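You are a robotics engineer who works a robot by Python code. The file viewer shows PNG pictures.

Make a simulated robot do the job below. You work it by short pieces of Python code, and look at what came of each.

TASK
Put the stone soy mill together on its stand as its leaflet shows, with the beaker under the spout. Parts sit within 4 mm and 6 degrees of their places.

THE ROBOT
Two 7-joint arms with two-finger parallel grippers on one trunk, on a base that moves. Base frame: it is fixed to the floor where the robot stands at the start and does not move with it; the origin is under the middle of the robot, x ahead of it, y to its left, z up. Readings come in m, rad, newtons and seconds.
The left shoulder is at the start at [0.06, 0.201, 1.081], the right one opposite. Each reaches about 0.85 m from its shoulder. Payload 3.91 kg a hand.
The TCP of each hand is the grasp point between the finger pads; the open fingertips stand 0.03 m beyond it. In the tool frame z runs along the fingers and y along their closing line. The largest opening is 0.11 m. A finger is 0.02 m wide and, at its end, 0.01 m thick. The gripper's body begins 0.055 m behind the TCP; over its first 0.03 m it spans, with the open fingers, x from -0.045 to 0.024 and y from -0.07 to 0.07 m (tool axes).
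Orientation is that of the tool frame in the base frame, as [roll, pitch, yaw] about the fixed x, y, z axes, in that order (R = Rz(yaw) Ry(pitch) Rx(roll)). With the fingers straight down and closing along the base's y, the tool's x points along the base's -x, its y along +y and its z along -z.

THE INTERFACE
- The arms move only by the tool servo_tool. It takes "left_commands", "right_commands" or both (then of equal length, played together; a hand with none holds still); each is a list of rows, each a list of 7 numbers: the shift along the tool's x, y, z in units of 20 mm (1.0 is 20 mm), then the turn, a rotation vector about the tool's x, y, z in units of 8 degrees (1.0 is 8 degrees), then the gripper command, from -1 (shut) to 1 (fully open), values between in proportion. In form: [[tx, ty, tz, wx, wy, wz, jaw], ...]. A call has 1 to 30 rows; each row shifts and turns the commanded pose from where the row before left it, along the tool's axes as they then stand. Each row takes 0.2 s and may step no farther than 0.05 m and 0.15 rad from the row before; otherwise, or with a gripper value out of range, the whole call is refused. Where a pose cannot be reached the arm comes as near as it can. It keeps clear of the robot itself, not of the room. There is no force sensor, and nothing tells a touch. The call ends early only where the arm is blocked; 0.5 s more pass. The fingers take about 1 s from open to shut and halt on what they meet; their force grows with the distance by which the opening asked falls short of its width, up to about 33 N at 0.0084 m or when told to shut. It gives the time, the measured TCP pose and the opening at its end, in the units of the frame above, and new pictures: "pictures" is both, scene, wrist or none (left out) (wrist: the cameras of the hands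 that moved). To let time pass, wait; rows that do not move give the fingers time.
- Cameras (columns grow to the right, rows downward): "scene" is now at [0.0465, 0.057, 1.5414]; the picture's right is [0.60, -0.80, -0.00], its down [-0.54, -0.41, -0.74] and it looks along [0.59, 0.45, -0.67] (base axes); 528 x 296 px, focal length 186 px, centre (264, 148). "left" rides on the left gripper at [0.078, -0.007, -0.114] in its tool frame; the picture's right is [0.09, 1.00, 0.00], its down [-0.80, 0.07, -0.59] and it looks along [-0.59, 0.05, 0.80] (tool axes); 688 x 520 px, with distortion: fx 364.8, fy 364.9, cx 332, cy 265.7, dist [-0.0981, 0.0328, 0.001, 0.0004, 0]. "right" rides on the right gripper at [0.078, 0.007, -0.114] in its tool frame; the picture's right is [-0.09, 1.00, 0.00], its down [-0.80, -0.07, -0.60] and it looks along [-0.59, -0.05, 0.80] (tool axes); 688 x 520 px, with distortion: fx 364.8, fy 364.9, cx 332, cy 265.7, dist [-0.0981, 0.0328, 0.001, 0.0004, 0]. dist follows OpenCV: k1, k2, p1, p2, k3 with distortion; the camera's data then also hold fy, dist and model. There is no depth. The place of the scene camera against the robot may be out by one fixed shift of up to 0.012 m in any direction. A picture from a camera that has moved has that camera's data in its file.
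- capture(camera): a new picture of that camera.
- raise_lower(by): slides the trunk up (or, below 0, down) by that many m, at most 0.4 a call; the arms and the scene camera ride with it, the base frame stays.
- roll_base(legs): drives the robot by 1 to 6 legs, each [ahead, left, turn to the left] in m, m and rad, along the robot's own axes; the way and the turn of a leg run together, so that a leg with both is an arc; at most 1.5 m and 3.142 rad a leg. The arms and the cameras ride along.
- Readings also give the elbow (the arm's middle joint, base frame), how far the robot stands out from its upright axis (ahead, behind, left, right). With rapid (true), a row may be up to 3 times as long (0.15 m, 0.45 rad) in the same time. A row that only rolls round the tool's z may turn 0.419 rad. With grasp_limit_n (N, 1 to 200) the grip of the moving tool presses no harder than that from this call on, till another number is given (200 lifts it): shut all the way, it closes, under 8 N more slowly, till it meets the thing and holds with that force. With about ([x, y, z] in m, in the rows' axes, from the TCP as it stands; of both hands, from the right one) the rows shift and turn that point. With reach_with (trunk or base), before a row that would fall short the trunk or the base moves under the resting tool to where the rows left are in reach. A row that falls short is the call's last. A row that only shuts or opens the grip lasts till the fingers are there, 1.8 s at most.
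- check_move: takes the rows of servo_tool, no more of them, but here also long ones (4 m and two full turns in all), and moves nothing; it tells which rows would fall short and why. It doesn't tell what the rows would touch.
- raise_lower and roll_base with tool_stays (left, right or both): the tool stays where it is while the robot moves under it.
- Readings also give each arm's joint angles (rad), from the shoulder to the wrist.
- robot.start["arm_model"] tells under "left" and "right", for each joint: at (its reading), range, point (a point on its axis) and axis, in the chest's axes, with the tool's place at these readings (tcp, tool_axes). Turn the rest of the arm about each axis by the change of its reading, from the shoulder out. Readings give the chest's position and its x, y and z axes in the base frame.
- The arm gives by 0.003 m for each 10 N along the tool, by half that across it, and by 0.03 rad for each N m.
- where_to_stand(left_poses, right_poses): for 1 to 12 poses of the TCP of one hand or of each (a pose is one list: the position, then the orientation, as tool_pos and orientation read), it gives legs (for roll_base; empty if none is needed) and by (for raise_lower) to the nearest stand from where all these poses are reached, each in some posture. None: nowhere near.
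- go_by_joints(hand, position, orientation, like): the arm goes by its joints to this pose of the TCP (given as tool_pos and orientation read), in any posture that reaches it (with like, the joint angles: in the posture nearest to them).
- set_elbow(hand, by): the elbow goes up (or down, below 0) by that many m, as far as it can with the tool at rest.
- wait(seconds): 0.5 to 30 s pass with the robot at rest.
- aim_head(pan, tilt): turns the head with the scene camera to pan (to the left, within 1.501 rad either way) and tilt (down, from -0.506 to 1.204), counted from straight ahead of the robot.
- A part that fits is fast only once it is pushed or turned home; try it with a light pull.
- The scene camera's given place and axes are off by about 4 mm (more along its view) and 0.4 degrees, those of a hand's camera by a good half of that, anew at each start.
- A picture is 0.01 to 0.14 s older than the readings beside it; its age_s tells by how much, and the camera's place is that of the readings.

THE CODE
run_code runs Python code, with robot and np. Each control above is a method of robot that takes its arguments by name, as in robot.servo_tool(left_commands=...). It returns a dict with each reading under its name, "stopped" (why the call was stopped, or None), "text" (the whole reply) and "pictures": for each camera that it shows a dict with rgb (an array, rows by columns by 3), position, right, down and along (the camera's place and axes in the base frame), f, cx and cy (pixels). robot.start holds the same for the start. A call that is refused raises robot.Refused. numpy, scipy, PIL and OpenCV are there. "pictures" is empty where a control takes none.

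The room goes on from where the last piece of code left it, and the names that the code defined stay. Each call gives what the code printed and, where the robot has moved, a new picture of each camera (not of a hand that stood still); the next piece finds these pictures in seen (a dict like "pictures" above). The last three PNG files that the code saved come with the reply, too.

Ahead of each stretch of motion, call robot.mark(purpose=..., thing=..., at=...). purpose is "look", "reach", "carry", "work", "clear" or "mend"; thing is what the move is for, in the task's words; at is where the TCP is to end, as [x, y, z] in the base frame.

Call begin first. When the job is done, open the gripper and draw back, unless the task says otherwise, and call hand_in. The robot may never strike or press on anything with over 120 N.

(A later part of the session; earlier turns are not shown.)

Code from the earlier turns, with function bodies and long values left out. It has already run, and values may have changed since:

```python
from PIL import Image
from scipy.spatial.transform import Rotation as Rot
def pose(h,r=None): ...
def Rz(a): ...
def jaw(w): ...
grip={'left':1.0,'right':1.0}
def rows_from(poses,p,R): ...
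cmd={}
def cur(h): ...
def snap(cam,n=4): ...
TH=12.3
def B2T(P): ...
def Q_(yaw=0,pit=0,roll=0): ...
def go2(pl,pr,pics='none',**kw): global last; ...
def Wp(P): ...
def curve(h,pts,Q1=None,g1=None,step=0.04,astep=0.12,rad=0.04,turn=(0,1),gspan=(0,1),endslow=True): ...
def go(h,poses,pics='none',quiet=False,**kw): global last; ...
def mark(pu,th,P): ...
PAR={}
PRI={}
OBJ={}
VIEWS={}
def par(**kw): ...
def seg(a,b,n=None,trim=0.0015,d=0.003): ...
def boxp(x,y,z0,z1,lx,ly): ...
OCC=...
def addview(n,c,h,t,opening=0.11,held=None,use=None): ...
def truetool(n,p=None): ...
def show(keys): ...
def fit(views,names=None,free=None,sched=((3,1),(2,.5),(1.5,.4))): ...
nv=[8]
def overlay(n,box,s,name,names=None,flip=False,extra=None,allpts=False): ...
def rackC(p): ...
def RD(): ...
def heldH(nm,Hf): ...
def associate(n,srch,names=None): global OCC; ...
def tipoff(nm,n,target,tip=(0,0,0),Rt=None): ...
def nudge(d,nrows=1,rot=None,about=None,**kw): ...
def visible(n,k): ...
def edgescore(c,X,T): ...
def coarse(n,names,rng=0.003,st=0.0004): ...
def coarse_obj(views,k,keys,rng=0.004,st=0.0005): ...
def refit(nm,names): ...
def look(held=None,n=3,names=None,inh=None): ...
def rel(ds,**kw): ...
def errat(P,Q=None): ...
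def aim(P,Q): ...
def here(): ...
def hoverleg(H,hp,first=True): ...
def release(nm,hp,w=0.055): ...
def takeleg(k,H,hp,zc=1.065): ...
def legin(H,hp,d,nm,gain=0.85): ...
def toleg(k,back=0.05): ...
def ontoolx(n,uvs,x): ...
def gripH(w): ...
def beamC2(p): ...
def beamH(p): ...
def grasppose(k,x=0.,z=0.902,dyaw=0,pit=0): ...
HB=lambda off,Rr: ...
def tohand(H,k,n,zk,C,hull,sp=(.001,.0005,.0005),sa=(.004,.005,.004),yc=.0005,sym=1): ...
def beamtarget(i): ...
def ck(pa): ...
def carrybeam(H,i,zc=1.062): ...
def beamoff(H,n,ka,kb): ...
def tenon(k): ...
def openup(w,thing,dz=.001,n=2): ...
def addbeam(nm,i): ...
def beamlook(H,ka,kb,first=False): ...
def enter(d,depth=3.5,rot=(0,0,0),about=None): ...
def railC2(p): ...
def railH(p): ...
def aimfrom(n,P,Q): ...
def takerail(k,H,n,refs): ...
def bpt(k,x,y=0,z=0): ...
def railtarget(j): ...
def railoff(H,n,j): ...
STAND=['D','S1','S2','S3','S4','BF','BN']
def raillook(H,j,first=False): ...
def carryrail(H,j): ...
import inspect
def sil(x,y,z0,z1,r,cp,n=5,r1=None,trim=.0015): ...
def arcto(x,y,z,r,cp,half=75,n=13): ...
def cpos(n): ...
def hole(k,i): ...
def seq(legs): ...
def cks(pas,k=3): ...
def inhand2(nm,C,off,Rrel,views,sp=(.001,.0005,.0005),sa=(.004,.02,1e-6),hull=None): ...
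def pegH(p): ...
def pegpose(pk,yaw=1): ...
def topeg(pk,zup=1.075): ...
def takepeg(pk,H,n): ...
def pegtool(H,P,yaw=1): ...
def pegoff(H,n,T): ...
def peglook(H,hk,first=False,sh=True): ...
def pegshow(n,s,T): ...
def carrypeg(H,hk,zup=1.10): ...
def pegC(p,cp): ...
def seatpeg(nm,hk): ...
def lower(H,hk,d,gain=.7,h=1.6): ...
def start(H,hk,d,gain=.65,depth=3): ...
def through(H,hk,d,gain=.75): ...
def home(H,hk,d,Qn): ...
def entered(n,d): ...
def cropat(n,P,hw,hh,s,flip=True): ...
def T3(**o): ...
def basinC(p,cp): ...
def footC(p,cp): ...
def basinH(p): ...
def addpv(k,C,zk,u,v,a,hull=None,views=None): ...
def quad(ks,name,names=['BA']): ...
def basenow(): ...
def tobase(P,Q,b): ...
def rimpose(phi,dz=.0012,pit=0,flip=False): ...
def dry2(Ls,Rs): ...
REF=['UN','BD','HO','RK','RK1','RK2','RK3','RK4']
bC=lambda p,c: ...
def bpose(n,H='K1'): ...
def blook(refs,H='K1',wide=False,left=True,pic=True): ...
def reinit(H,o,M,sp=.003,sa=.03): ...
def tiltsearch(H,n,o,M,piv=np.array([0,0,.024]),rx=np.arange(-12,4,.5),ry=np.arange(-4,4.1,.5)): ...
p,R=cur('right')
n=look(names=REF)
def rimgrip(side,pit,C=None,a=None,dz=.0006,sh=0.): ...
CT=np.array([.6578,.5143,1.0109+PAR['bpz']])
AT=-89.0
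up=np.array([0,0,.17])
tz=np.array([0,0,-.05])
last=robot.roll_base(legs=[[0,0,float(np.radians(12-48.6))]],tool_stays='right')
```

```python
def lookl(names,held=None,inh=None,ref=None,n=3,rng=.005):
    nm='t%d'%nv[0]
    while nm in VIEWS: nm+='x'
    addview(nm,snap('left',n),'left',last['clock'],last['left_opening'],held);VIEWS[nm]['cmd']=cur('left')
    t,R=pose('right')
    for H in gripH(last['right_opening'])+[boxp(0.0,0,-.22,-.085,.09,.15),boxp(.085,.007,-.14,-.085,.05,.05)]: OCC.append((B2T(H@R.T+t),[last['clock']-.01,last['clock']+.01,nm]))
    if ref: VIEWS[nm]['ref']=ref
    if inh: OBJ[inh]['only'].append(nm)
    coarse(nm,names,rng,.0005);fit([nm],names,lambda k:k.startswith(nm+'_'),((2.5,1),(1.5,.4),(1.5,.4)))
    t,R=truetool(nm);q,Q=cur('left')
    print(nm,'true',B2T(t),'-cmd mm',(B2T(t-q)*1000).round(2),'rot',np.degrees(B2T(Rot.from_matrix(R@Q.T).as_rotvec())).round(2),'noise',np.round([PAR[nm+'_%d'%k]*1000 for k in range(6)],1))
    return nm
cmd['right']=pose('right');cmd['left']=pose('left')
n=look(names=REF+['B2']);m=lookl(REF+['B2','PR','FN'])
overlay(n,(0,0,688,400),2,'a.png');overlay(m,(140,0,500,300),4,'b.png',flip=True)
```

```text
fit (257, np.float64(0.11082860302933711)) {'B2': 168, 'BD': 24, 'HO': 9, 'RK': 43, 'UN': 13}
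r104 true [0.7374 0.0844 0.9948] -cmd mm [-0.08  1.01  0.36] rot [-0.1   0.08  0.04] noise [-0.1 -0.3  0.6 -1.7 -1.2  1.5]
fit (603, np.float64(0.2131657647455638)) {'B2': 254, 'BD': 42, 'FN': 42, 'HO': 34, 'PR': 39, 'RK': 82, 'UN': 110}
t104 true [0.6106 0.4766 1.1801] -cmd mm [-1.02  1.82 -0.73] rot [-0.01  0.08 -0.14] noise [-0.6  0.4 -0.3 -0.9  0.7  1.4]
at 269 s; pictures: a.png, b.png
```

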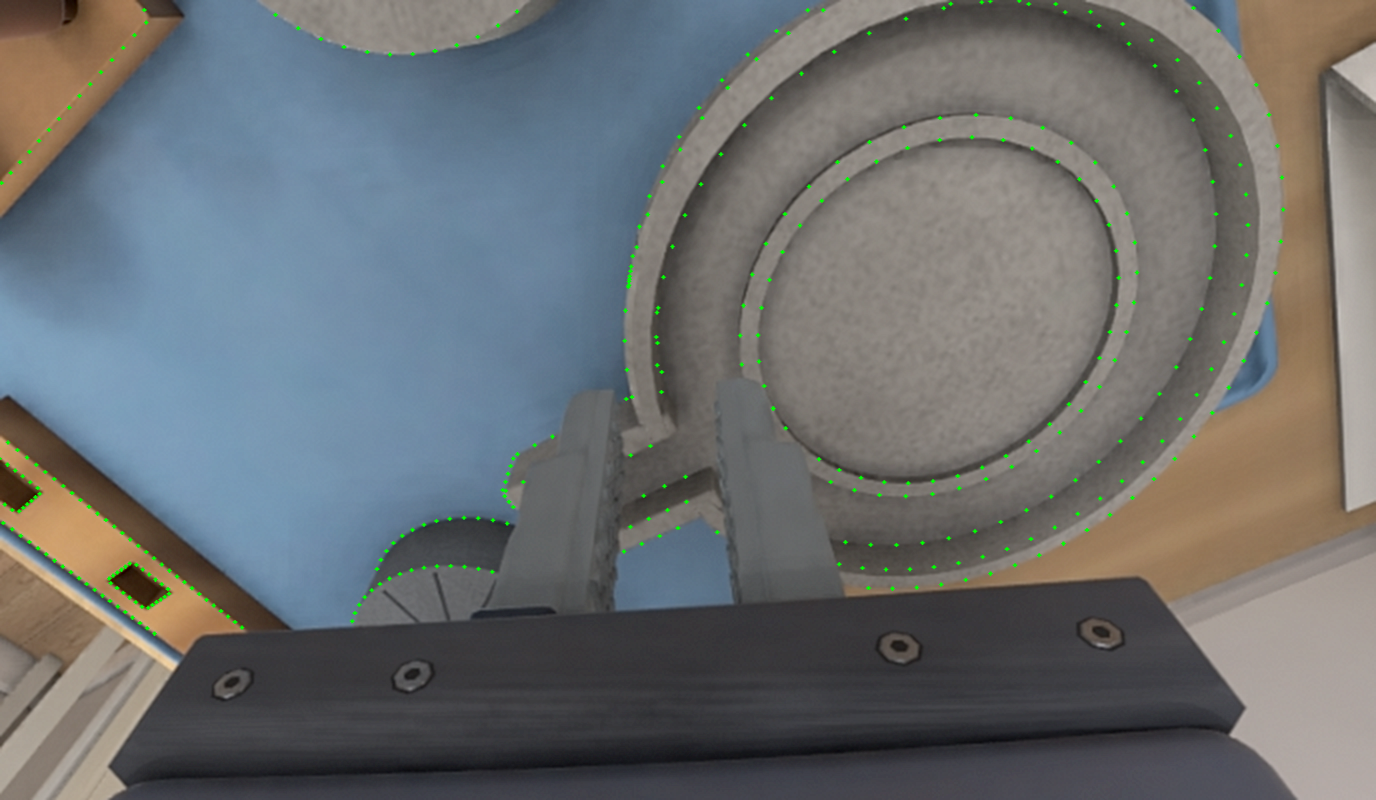

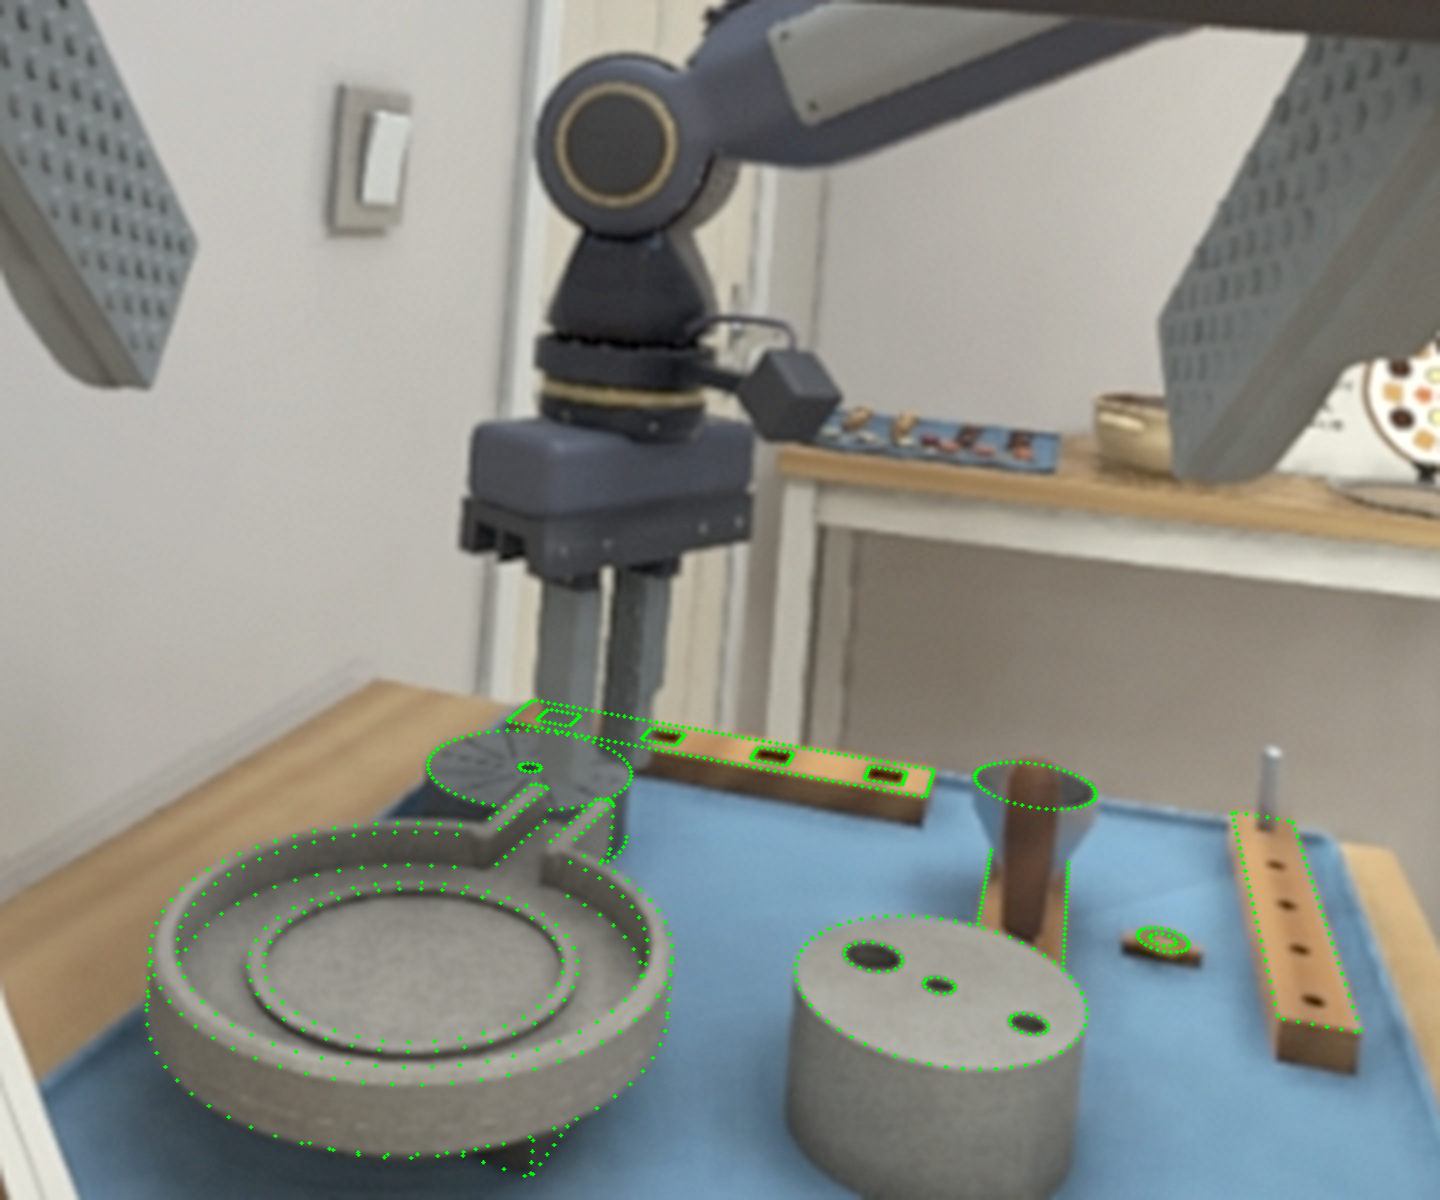

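```python
fit([n,m,'r103'],['B2']+REF,lambda k:k in('B2u','B2v','B2a') or k.startswith((n+'_',m+'_')),((1.5,.4),(1.2,.3)));show(['B2u','B2v','B2a'])
gr,Qr=rimgrip(1,20,sh=.002);gl,Ql=rimgrip(-1,33,sh=-.002);h=np.array([0,0,.033])
pl=curve('left',[gl+[-.02,.03,.10],gl+h],Ql,jaw(.021),rad=.06,astep=.1,step=.035,turn=(0,.85),gspan=(0,.6))
pr=curve('right',[gr+h+[0,0,.01],gr+h],Qr,jaw(.021),rad=.01,astep=.075,step=.02,turn=(0,.9))
def chk2(pl,pr):
    k=max(len(pl),len(pr));pl=pl+[pl[-1]]*(k-len(pl));pr=pr+[pr[-1]]*(k-len(pr))
    if k>30: pl=pl[1::2]+[pl[-1]];pr=pr[1::2]+[pr[-1]]
    t=robot.check_move(left_commands=rows_from(pl,*cur('left')),right_commands=rows_from(pr,*cur('right')))['text']
    if t.strip()!='every row is in reach': print('CHECK',t);return False
    return True
print(len(pl),len(pr))
if not chk2(pl,pr): raise Exception('reach')
mark('reach','basin',gr);go2(pl,pr);print(last['left_joint angles'],last['right_joint angles'])
n=look(names=REF+['B2']);m=lookl(REF+['B2'])
overlay(n,(0,0,688,400),2,'a.png');overlay(m,(0,0,688,400),2,'b.png')
```

```text
fit (864, np.float64(0.1457048126112807)) {'B2': 494, 'BD': 65, 'HO': 43, 'RK': 129, 'UN': 133}
B2u=776.31±0.04  B2v=150.27±0.05  B2a=-93.36±0.07
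20 14
left t 274.1 at [0.7331 0.2237 0.9726] err mm [-2.  -0.9 -2.6] rot [ 0.01 -0.12 -0.21] open 0.0213
right t 274.1 at [0.7993 0.0689 0.9761] err mm [ 0.7 -0.4 -0.1] rot [0.13 0.05 0.09] open 0.0205
[-0.99, 1.541, -0.923, 0.798, 0.307, 0.812, 0.77] [0.182, 0.878, -0.098, 1.124, -0.183, 0.737, -0.304]
fit (245, np.float64(0.2734503587793452)) {'B2': 188, 'BD': 57}
r105 true [0.7992 0.0683 0.976 ] -cmd mm [ 0.58 -1.02 -0.22] rot [-0.05  0.08 -0.13] noise [ 0.1 -0.2  0.3 -2.1  2.5 -1.9]
fit (142, np.float64(0.12040659320043057)) {'B2': 142}
t105 true [0.7328 0.2243 0.9747] -cmd mm [-2.35 -0.32 -0.52] rot [ 0.09 -0.05 -0.25] noise [ 0.8 -1.3 -0.6  0.1  1.5  0. ]
at 274 s; pictures: scene, right, left, a.png, b.png
```

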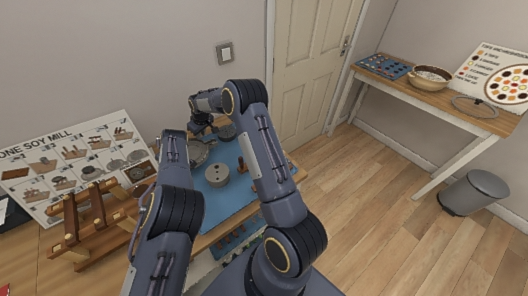

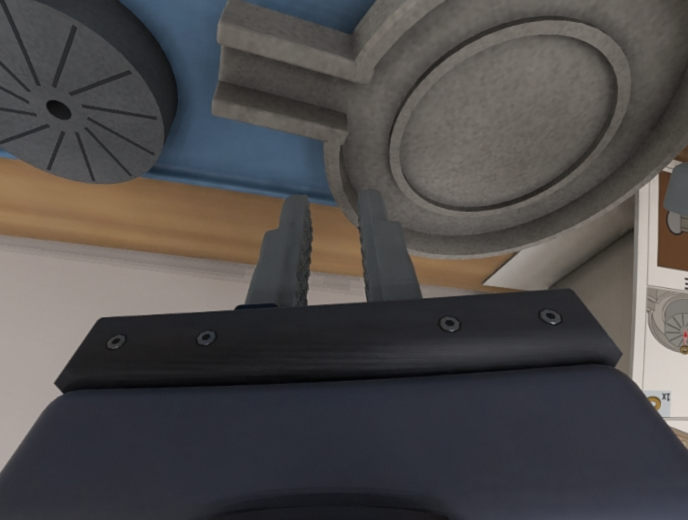

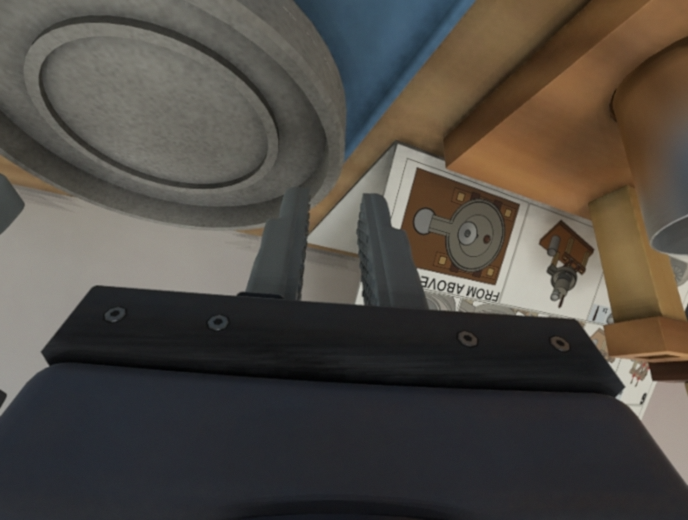

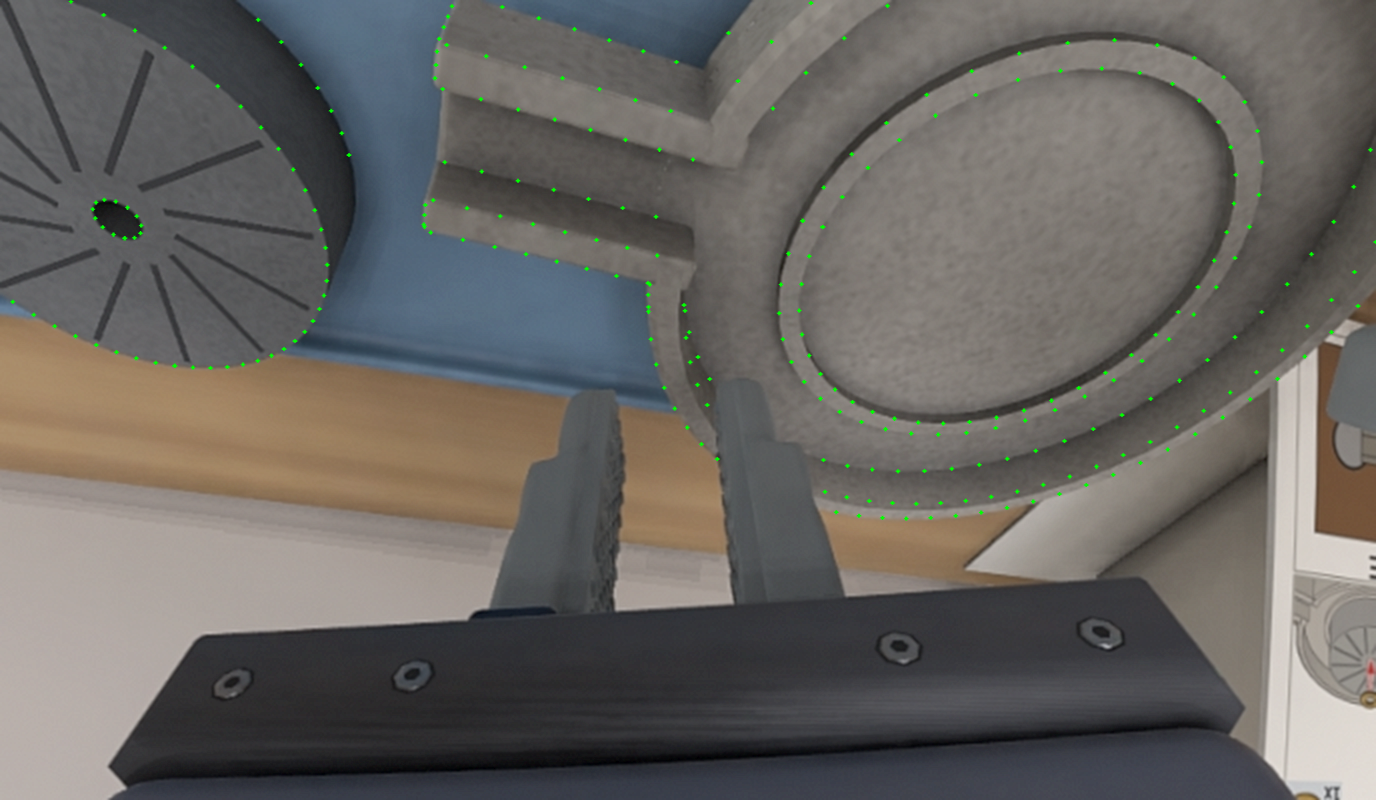

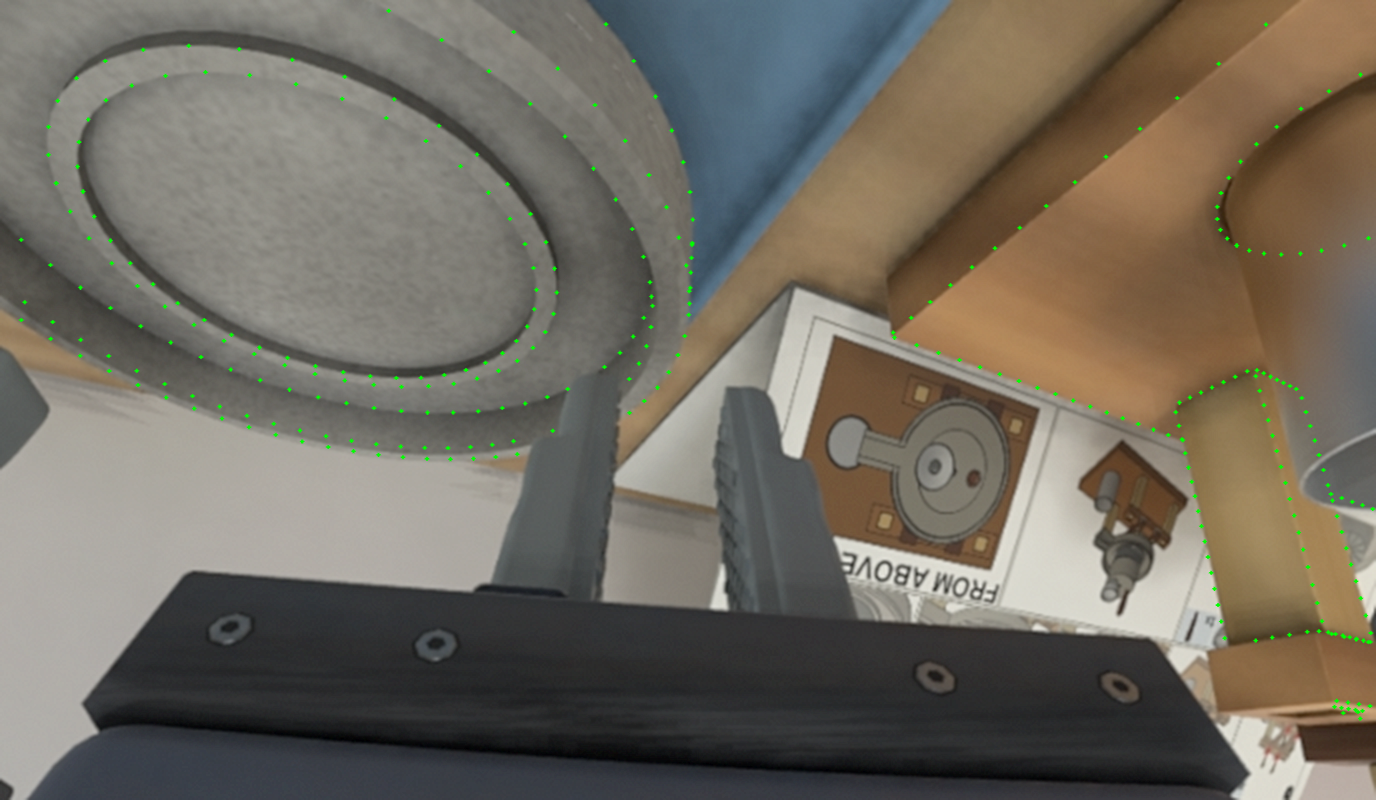

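```python
def fingers(n):
    t,R=truetool(n);w=VIEWS[n]['open'];out=[]
    for s_ in(-1,1):
        y=s_*w/2;out+=[seg([.01,y,-.04],[.01,y,.03],12),seg([.01,y,.03],[.01,y+s_*.01,.03],4),seg([.01,y+s_*.01,.0],[.01,y+s_*.01,.03],6)]
    return [B2T(x@R.T+t) for x in out]
a=overlay(n,(240,160,440,310),4,None,extra=fingers(n));b=overlay(m,(240,160,440,310),4,None,extra=fingers(m));Image.fromarray(np.hstack([a,b])).save('a.png')
```

```text
at 274 s; pictures: a.png
```

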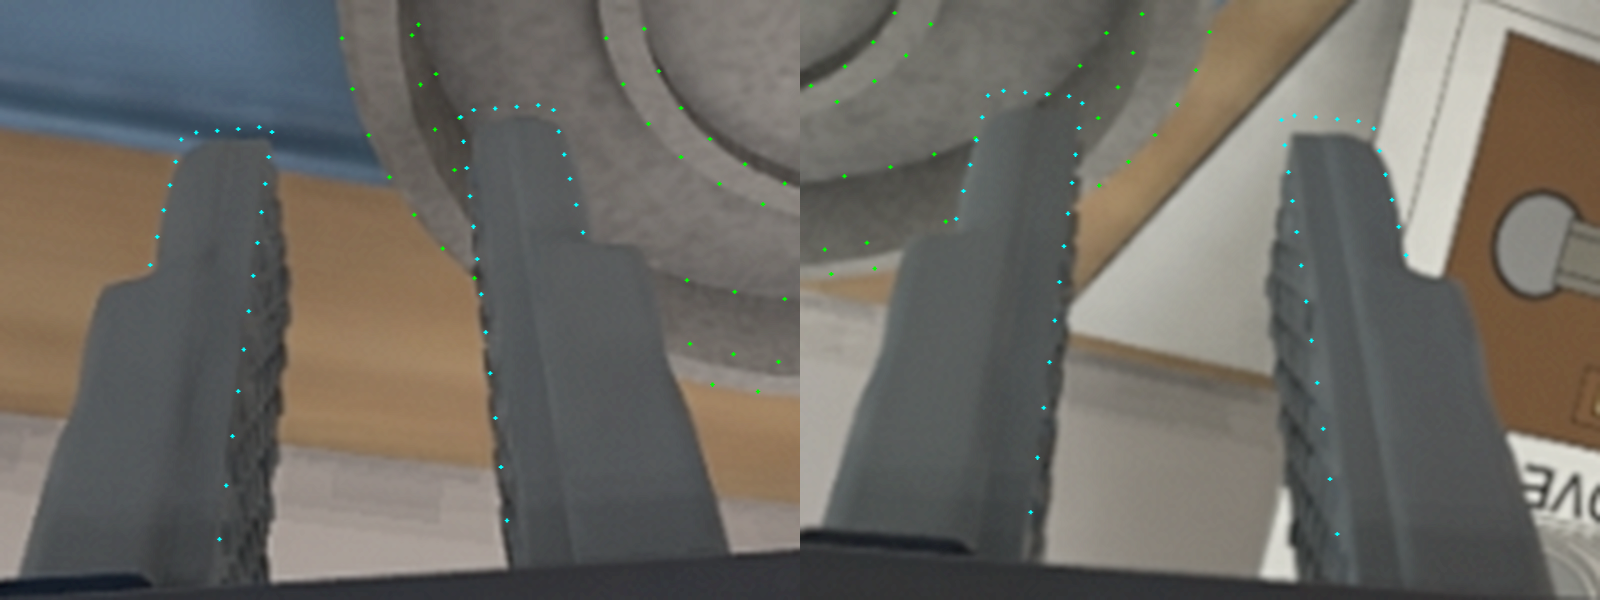

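```python
gr,Qr=rimgrip(1,20,sh=.002,dz=0.);gl,Ql=rimgrip(-1,33,sh=-.002,dz=0.);gl=gl-B2T(Ql@[0,.0008,0])
grc,Qrc=aimfrom(n,gr,Qr);glc,Qlc=aimfrom(m,gl,Ql)
pr=curve('right',[grc+[0,0,.02],grc],Qrc,step=.012,rad=.008);pl=curve('left',[glc+[0,0,.02],glc],Qlc,step=.012,rad=.008)
if not chk2(pl,pr): raise Exception('reach')
go2(pl,pr)
n=look(names=REF+['B2']);m=lookl(REF+['B2','D','S4','BF'])
for v,g_,Q in((n,gr,Qr),(m,gl,Ql)): print('off in hand axes (fwd,left,up) mm',(Rz(19.4).T@(B2T(truetool(v)[0])-g_)*1000).round(2))
a=overlay(n,(190,60,490,310),2.6,None);b=overlay(m,(190,60,490,310),2.6,None);Image.fromarray(np.hstack([a,b])).save('a.png')
```

```text
left t 275.3 at [0.7365 0.2245 0.9412] err mm [-1.2  0.4 -0.9] rot [ 0.22 -0.19  0.01] open 0.0213
right t 275.3 at [0.7988 0.0696 0.943 ] err mm [ 0.7 -0.7  0.2] rot [ 0.08  0.13 -0.05] open 0.0205
fit (224, np.float64(0.27038378613519676)) {'B2': 165, 'BD': 59}
r106 true [0.7989 0.0702 0.9429] -cmd mm [ 0.84 -0.15  0.12] rot [-0.1   0.18 -0.28] noise [ 0.5  0.  -0.2 -2.7  1.4 -1.9]
fit (175, np.float64(0.22258037679682538)) {'B2': 123, 'D': 27, 'S4': 25}
t106 true [0.7365 0.2231 0.9419] -cmd mm [-1.21 -1.03 -0.22] rot [ 0.17 -0.08  0.11] noise [ 0.8 -0.9 -0.2 -1.3  0.3  1. ]
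off in hand axes (fwd,left,up) mm [0.54 0.73 0.33]
off in hand axes (fwd,left,up) mm [ 0.84 -1.04  0.3 ]
at 275 s; pictures: scene, right, left, a.png
```

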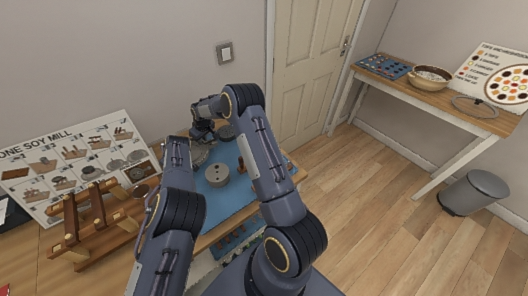

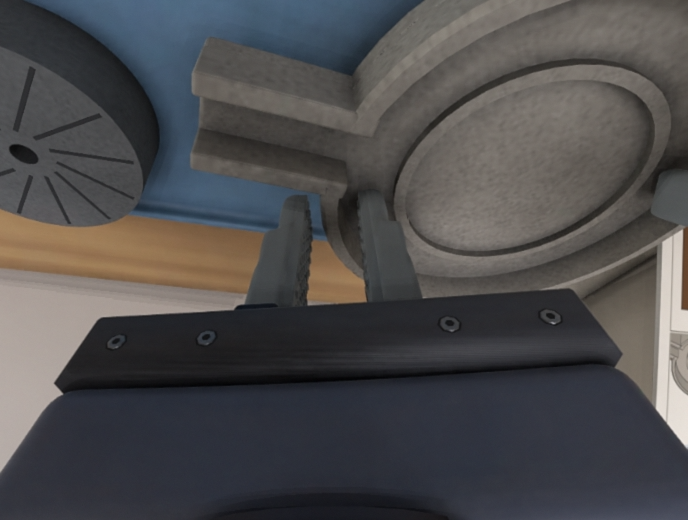

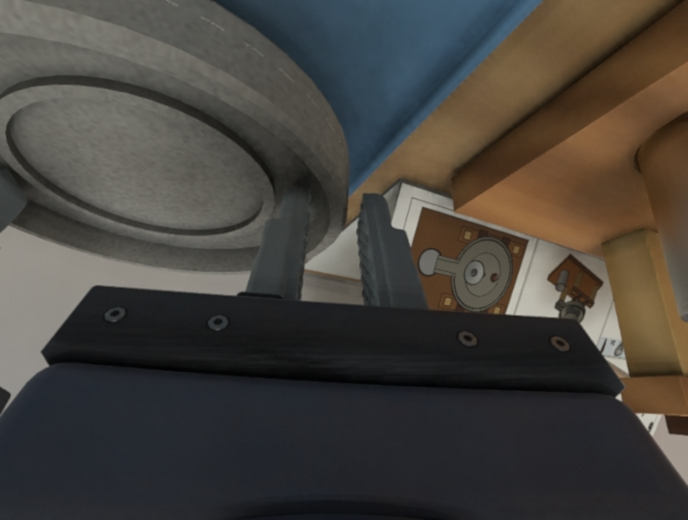

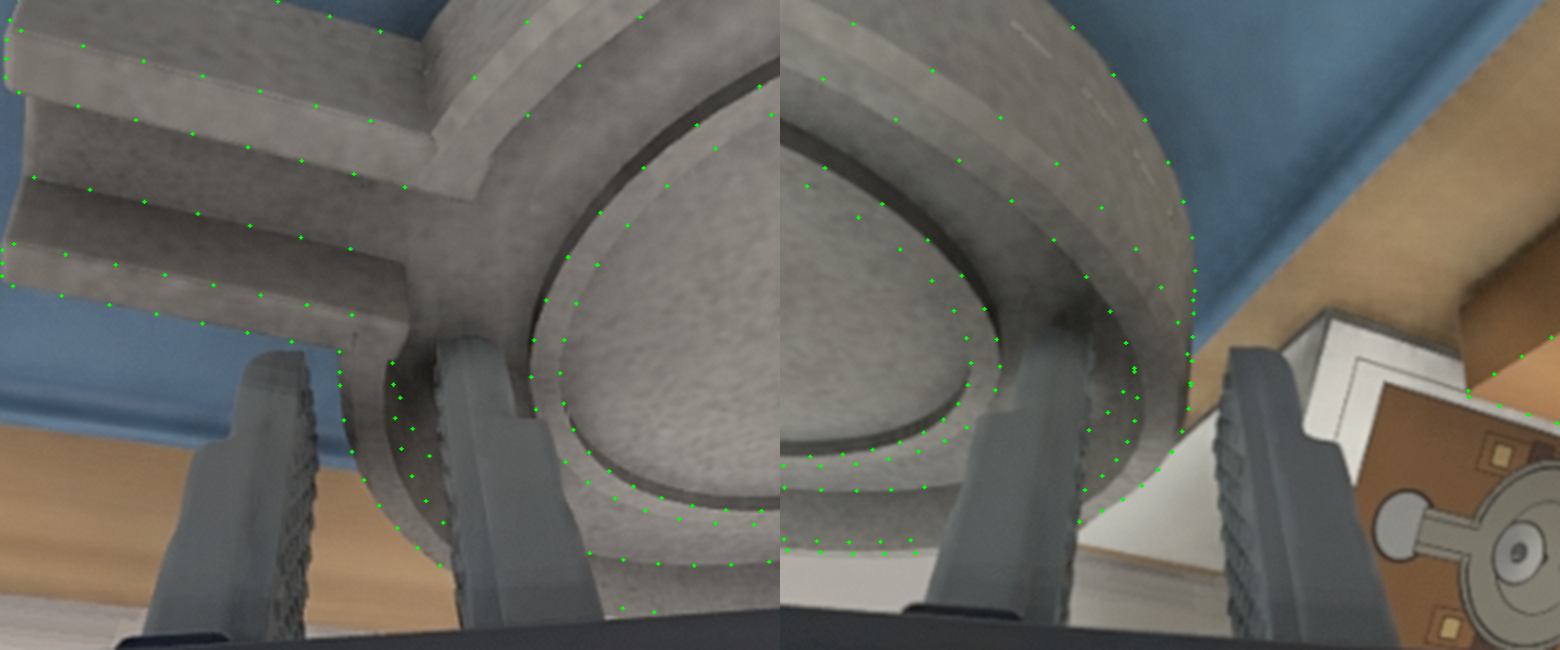

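```python
(pL,RL_),(pR,RR_)=cur('left'),cur('right');e=Wp(Rz(19.4)@[0,1,0])
go2([(pL+e*.0007,RL_,-1)]*6,[(pR-e*.0005,RR_,-1)]*6)
OBJ['B2']['t'][1]=last['clock']-1.3
def both(ds,C=None,**kw):
    """ds: list of (shift mm, yaw deg) from the present commands, about bench point C"""
    (pL,RL_),(pR,RR_)=cur('left'),cur('right');c=(pL+pR)/2 if C is None else Wp(C);L=[];R=[]
    for d in ds:
        M=Rz(d[3]) if len(d)>3 else np.eye(3);s=Wp(np.array(d[:3],float)/1000)
        L.append((M@(pL-c)+c+s,M@RL_,grip['left']));R.append((M@(pR-c)+c+s,M@RR_,grip['right']))
    return L,R
mark('carry','basin',rimgrip(1,20,CT,AT)[0])
go2(*both([[0,0,2],[0,0,5.5],[0,0,10],[0,0,15]]))
t,R=truetool('r106');o2=R.T@(Wp([PAR['B2u'],PAR['B2v'],PAR['B2z']])-t);M2=R.T@Rz(TH+np.degrees(PAR['B2a']))
inhand2('K2',bC,o2,M2,[],sp=(.003,)*3,sa=(.03,)*3,hull=basinH)
def blook2(rr,rl,H='K2'):
    n=look(heldH(H,basinH(PAR)),names=rr,inh=H)
    for k in range(3): PRI[H+'p%d'%k]=(PAR[H+'p%d'%k],.002);PRI[H+'r%d'%k]=(PAR[H+'r%d'%k],.02)
    fit([n],[H],lambda x:x.startswith(H),((4,1.5),(3,1),(1.5,.4)))
    m=lookl(rl,inh=H,ref=n)
    fit([n,m],[H]+list(set(rr+rl)),lambda x:x.startswith((H,n+'_',m+'_')),((3,1),(1.5,.4),(1.2,.3)));show([x for x in PAR if x.startswith(H)])
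    P,M=bpose(n,H)
    for v in(n,m): print('tcp in basin',(M.T@(B2T(truetool(v)[0])-P)*1000).round(2))
    overlay(n,(0,0,688,400),2,'a.png');overlay(m,(0,0,688,400),2,'b.png');return n,m,P,M
n,m,P,M=blook2(REF,['D','S4','BF'])
```

```text
left t 277.1 at [0.738  0.224  0.9418] err mm [ 0.5 -0.8 -0.3] rot [ 0.29  0.02 -0.99] open 0.0103
right t 277.1 at [0.7984 0.0695 0.9429] err mm [ 0.2 -0.3  0.1] rot [0.04 0.24 0.53] open 0.0076
left t 278.3 at [0.7364 0.2241 0.9532] err mm [-1.1 -0.8 -3.9] rot [ 0.22  0.23 -0.99] open 0.0103
right t 278.3 at [0.7991 0.0706 0.9537] err mm [ 0.8  0.8 -4.1] rot [-0.08  0.26  0.49] open 0.0076
fit (56, np.float64(0.10903206895999518)) {'BD': 56}
r107 true [0.7991 0.0691 0.9529] -cmd mm [ 0.83 -0.75 -4.9 ] rot [-0.08  0.23  0.47] noise [0.5 0.  0.3 0.1 0.3 0.6]
fit (167, np.float64(0.17616240445577183)) {'K2': 167}
fit (47, np.float64(0.5806975021697651)) {'D': 25, 'S4': 22}
t107 true [0.7357 0.2231 0.9525] -cmd mm [-1.81 -1.69 -4.65] rot [ 0.12  0.16 -1.23] noise [ 0.4  0.1  0.5  0.7 -0.2 -1.5]
fit (377, np.float64(0.14753789111562396)) {'BD': 56, 'D': 21, 'K2': 280, 'S4': 20}
K2p0=0.40±0.04  K2r0=2.91±1.09  K2p1=82.81±0.05  K2r1=0.92±1.00  K2p2=19.36±0.07  K2r2=7.80±0.64
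basin [0.7763 0.1491 0.9348] rot [ 0.02  0.08 -3.07] key corners z [0.8775 0.8774 0.8775 0.8774]
tcp in basin [78.6  26.8  18.35]
tcp in basin [-71.32 -44.44  17.81]
at 278 s; pictures: scene, right, left, a.png, b.png
```

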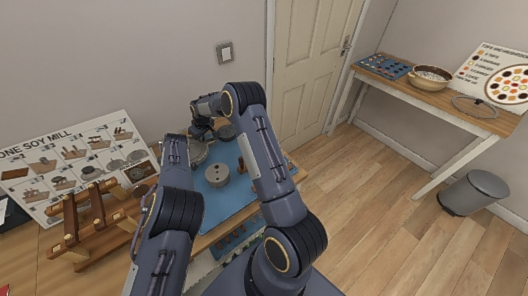

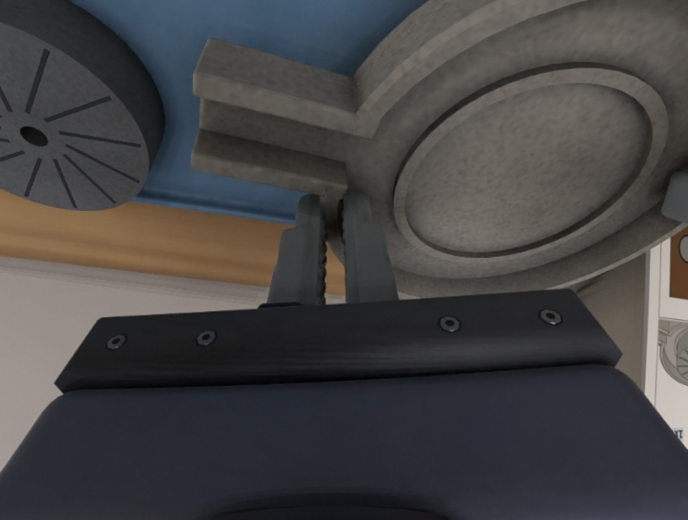

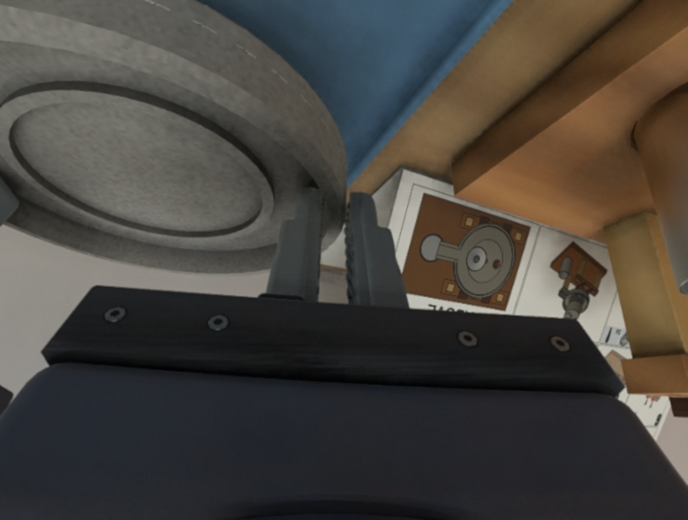

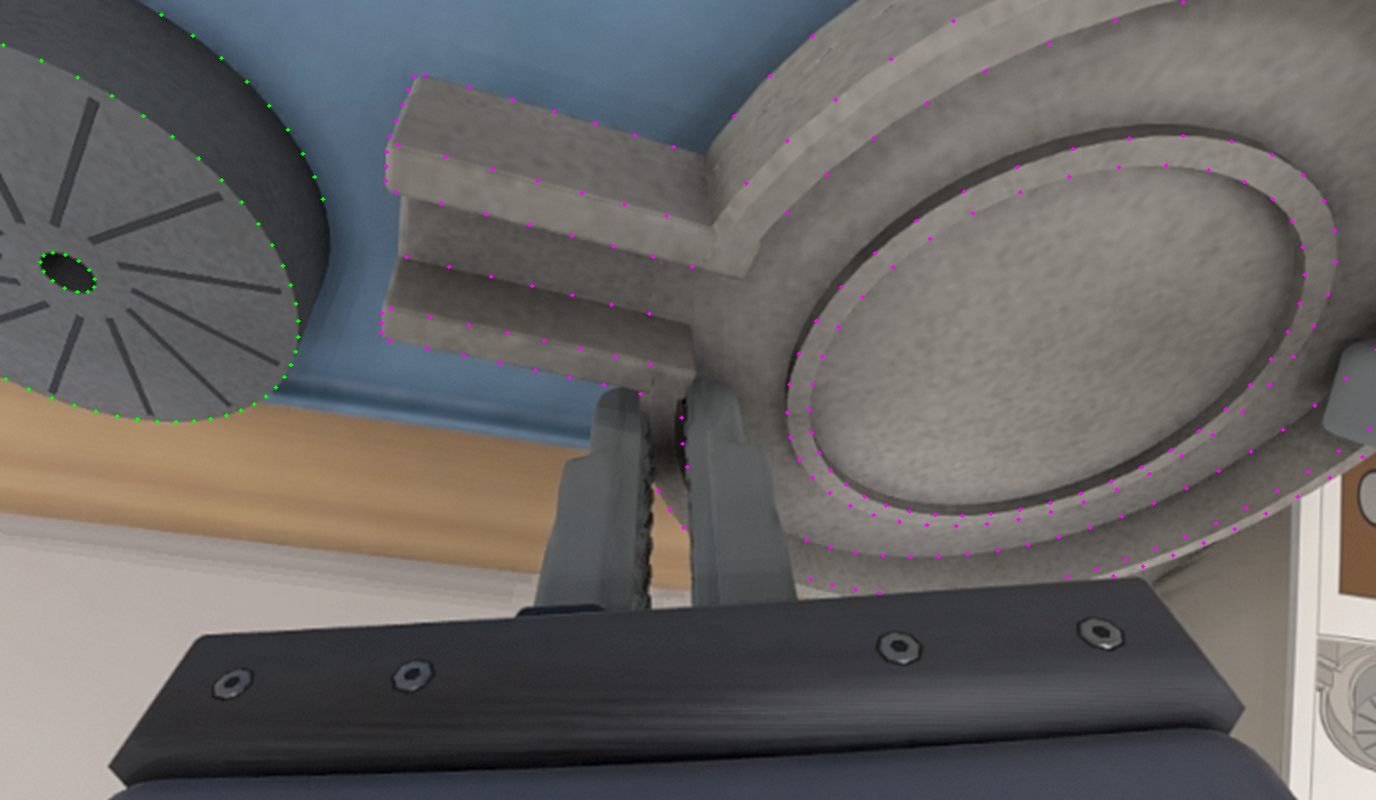

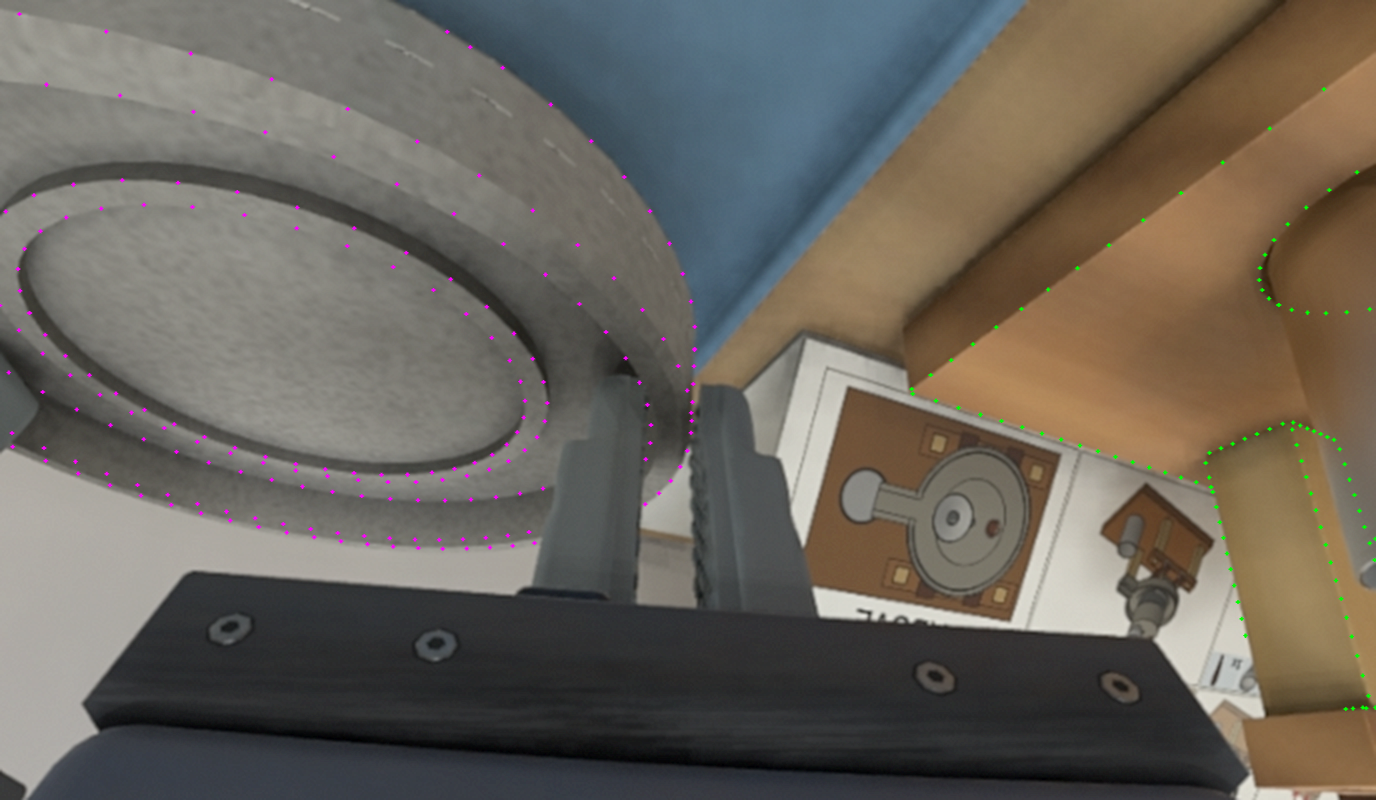

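```python
cR=(np.array([PAR['RLu'],PAR['RLv']])+[PAR['RRu'],PAR['RRv']])/2;cB=(np.array([PAR['BNu'],PAR['BNv']])+[PAR['BFu'],PAR['BFv']])/2
CT=np.array([cB[0],cR[1],PAR['Rz_']+PAR['bpz']]);AT=-90+np.degrees(PAR['RLa']+PAR['RRa'])/2;print(CT,AT)
def rigid(pr):
    (pL,RL_),(pR,RR_)=cur('left'),cur('right');return [(q+Q@RR_.T@(pL-pR),Q@RR_.T@RL_,grip['left']) for q,Q,g in pr]
dyaw=AT-np.degrees(np.arctan2(M[1,0],M[0,0]));p0=here();o_=p0-P
def rp(c,f): return np.array(c)+Rz(dyaw*f)@o_
pr=curve('right',[rp([.770,.150,1.03],0),rp([.685,.26,1.098],.4),rp([CT[0],.45,1.098],1),rp([CT[0],CT[1],1.096],1),rp(CT+[0,0,.0177+.007],1)],Rz(dyaw)@cur('right')[1],rad=[.05,.06,.03,.012],step=.022,turn=(.2,.75))
pl=rigid(pr);print(len(pr),dyaw)
if not chk2(pl,pr): raise Exception('reach')
go2(pl,pr);print(last['left_joint angles'],last['right_joint angles'])
n,m,P,M=blook2(STAND,STAND);print('off mm',(P-CT)*1000,'yaw off',np.degrees(np.arctan2(M[1,0],M[0,0]))-AT)
```

```text
[0.658  0.5142 1.0506] -88.92224683961258
25 4.147236116892671
left t 283.7 at [0.6129 0.5868 1.0966] err mm [-0.9 -0.2 -1. ] rot [-0.05  0.08 -1.6 ] open 0.0103
right t 283.7 at [0.6846 0.4384 1.0979] err mm [-1.   1.6 -0.4] rot [-0.01  0.04  0.24] open 0.0076
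[-0.789, 0.688, -0.944, 1.653, 0.183, 0.464, 0.061] [-0.565, 0.97, -0.141, 0.997, -0.333, 1.018, 0.389]
fit (8, np.float64(0.07736589194641622)) {'D': 8}
r108 true [0.6856 0.4379 1.1   ] -cmd mm [0.01 1.08 1.68] rot [-0.15  0.09  0.15] noise [ 0.3  0.   0.2 -0.1 -0.8  0.4]
fit (167, np.float64(0.1775643726642466)) {'K2': 167}
fit (24, np.float64(0.14990142334847972)) {'BN': 24}
t108 true [0.6135 0.5867 1.0977] -cmd mm [-0.32 -0.32  0.15] rot [-0.02  0.01 -1.62] noise [ 0.1 -0.2  0.2 -0.  -0.  -0. ]
fit (312, np.float64(0.18301092322688606)) {'BN': 23, 'D': 8, 'K2': 281}
K2p0=0.24±0.04  K2r0=7.24±1.11  K2p1=82.81±0.05  K2r1=-1.98±1.01  K2p2=19.71±0.07  K2r2=10.24±0.69
basin [0.6586 0.5158 1.0804] rot [-0.16 -0.3   0.51] key corners z [1.0227 1.0233 1.0228 1.0234]
tcp in basin [78.64 26.92 18.37]
tcp in basin [-71.16 -44.44  17.93]
off mm [ 0.5535  1.6099 29.8614] yaw off -0.568918759837004
at 284 s; pictures: scene, right, left, a.png, b.png
```

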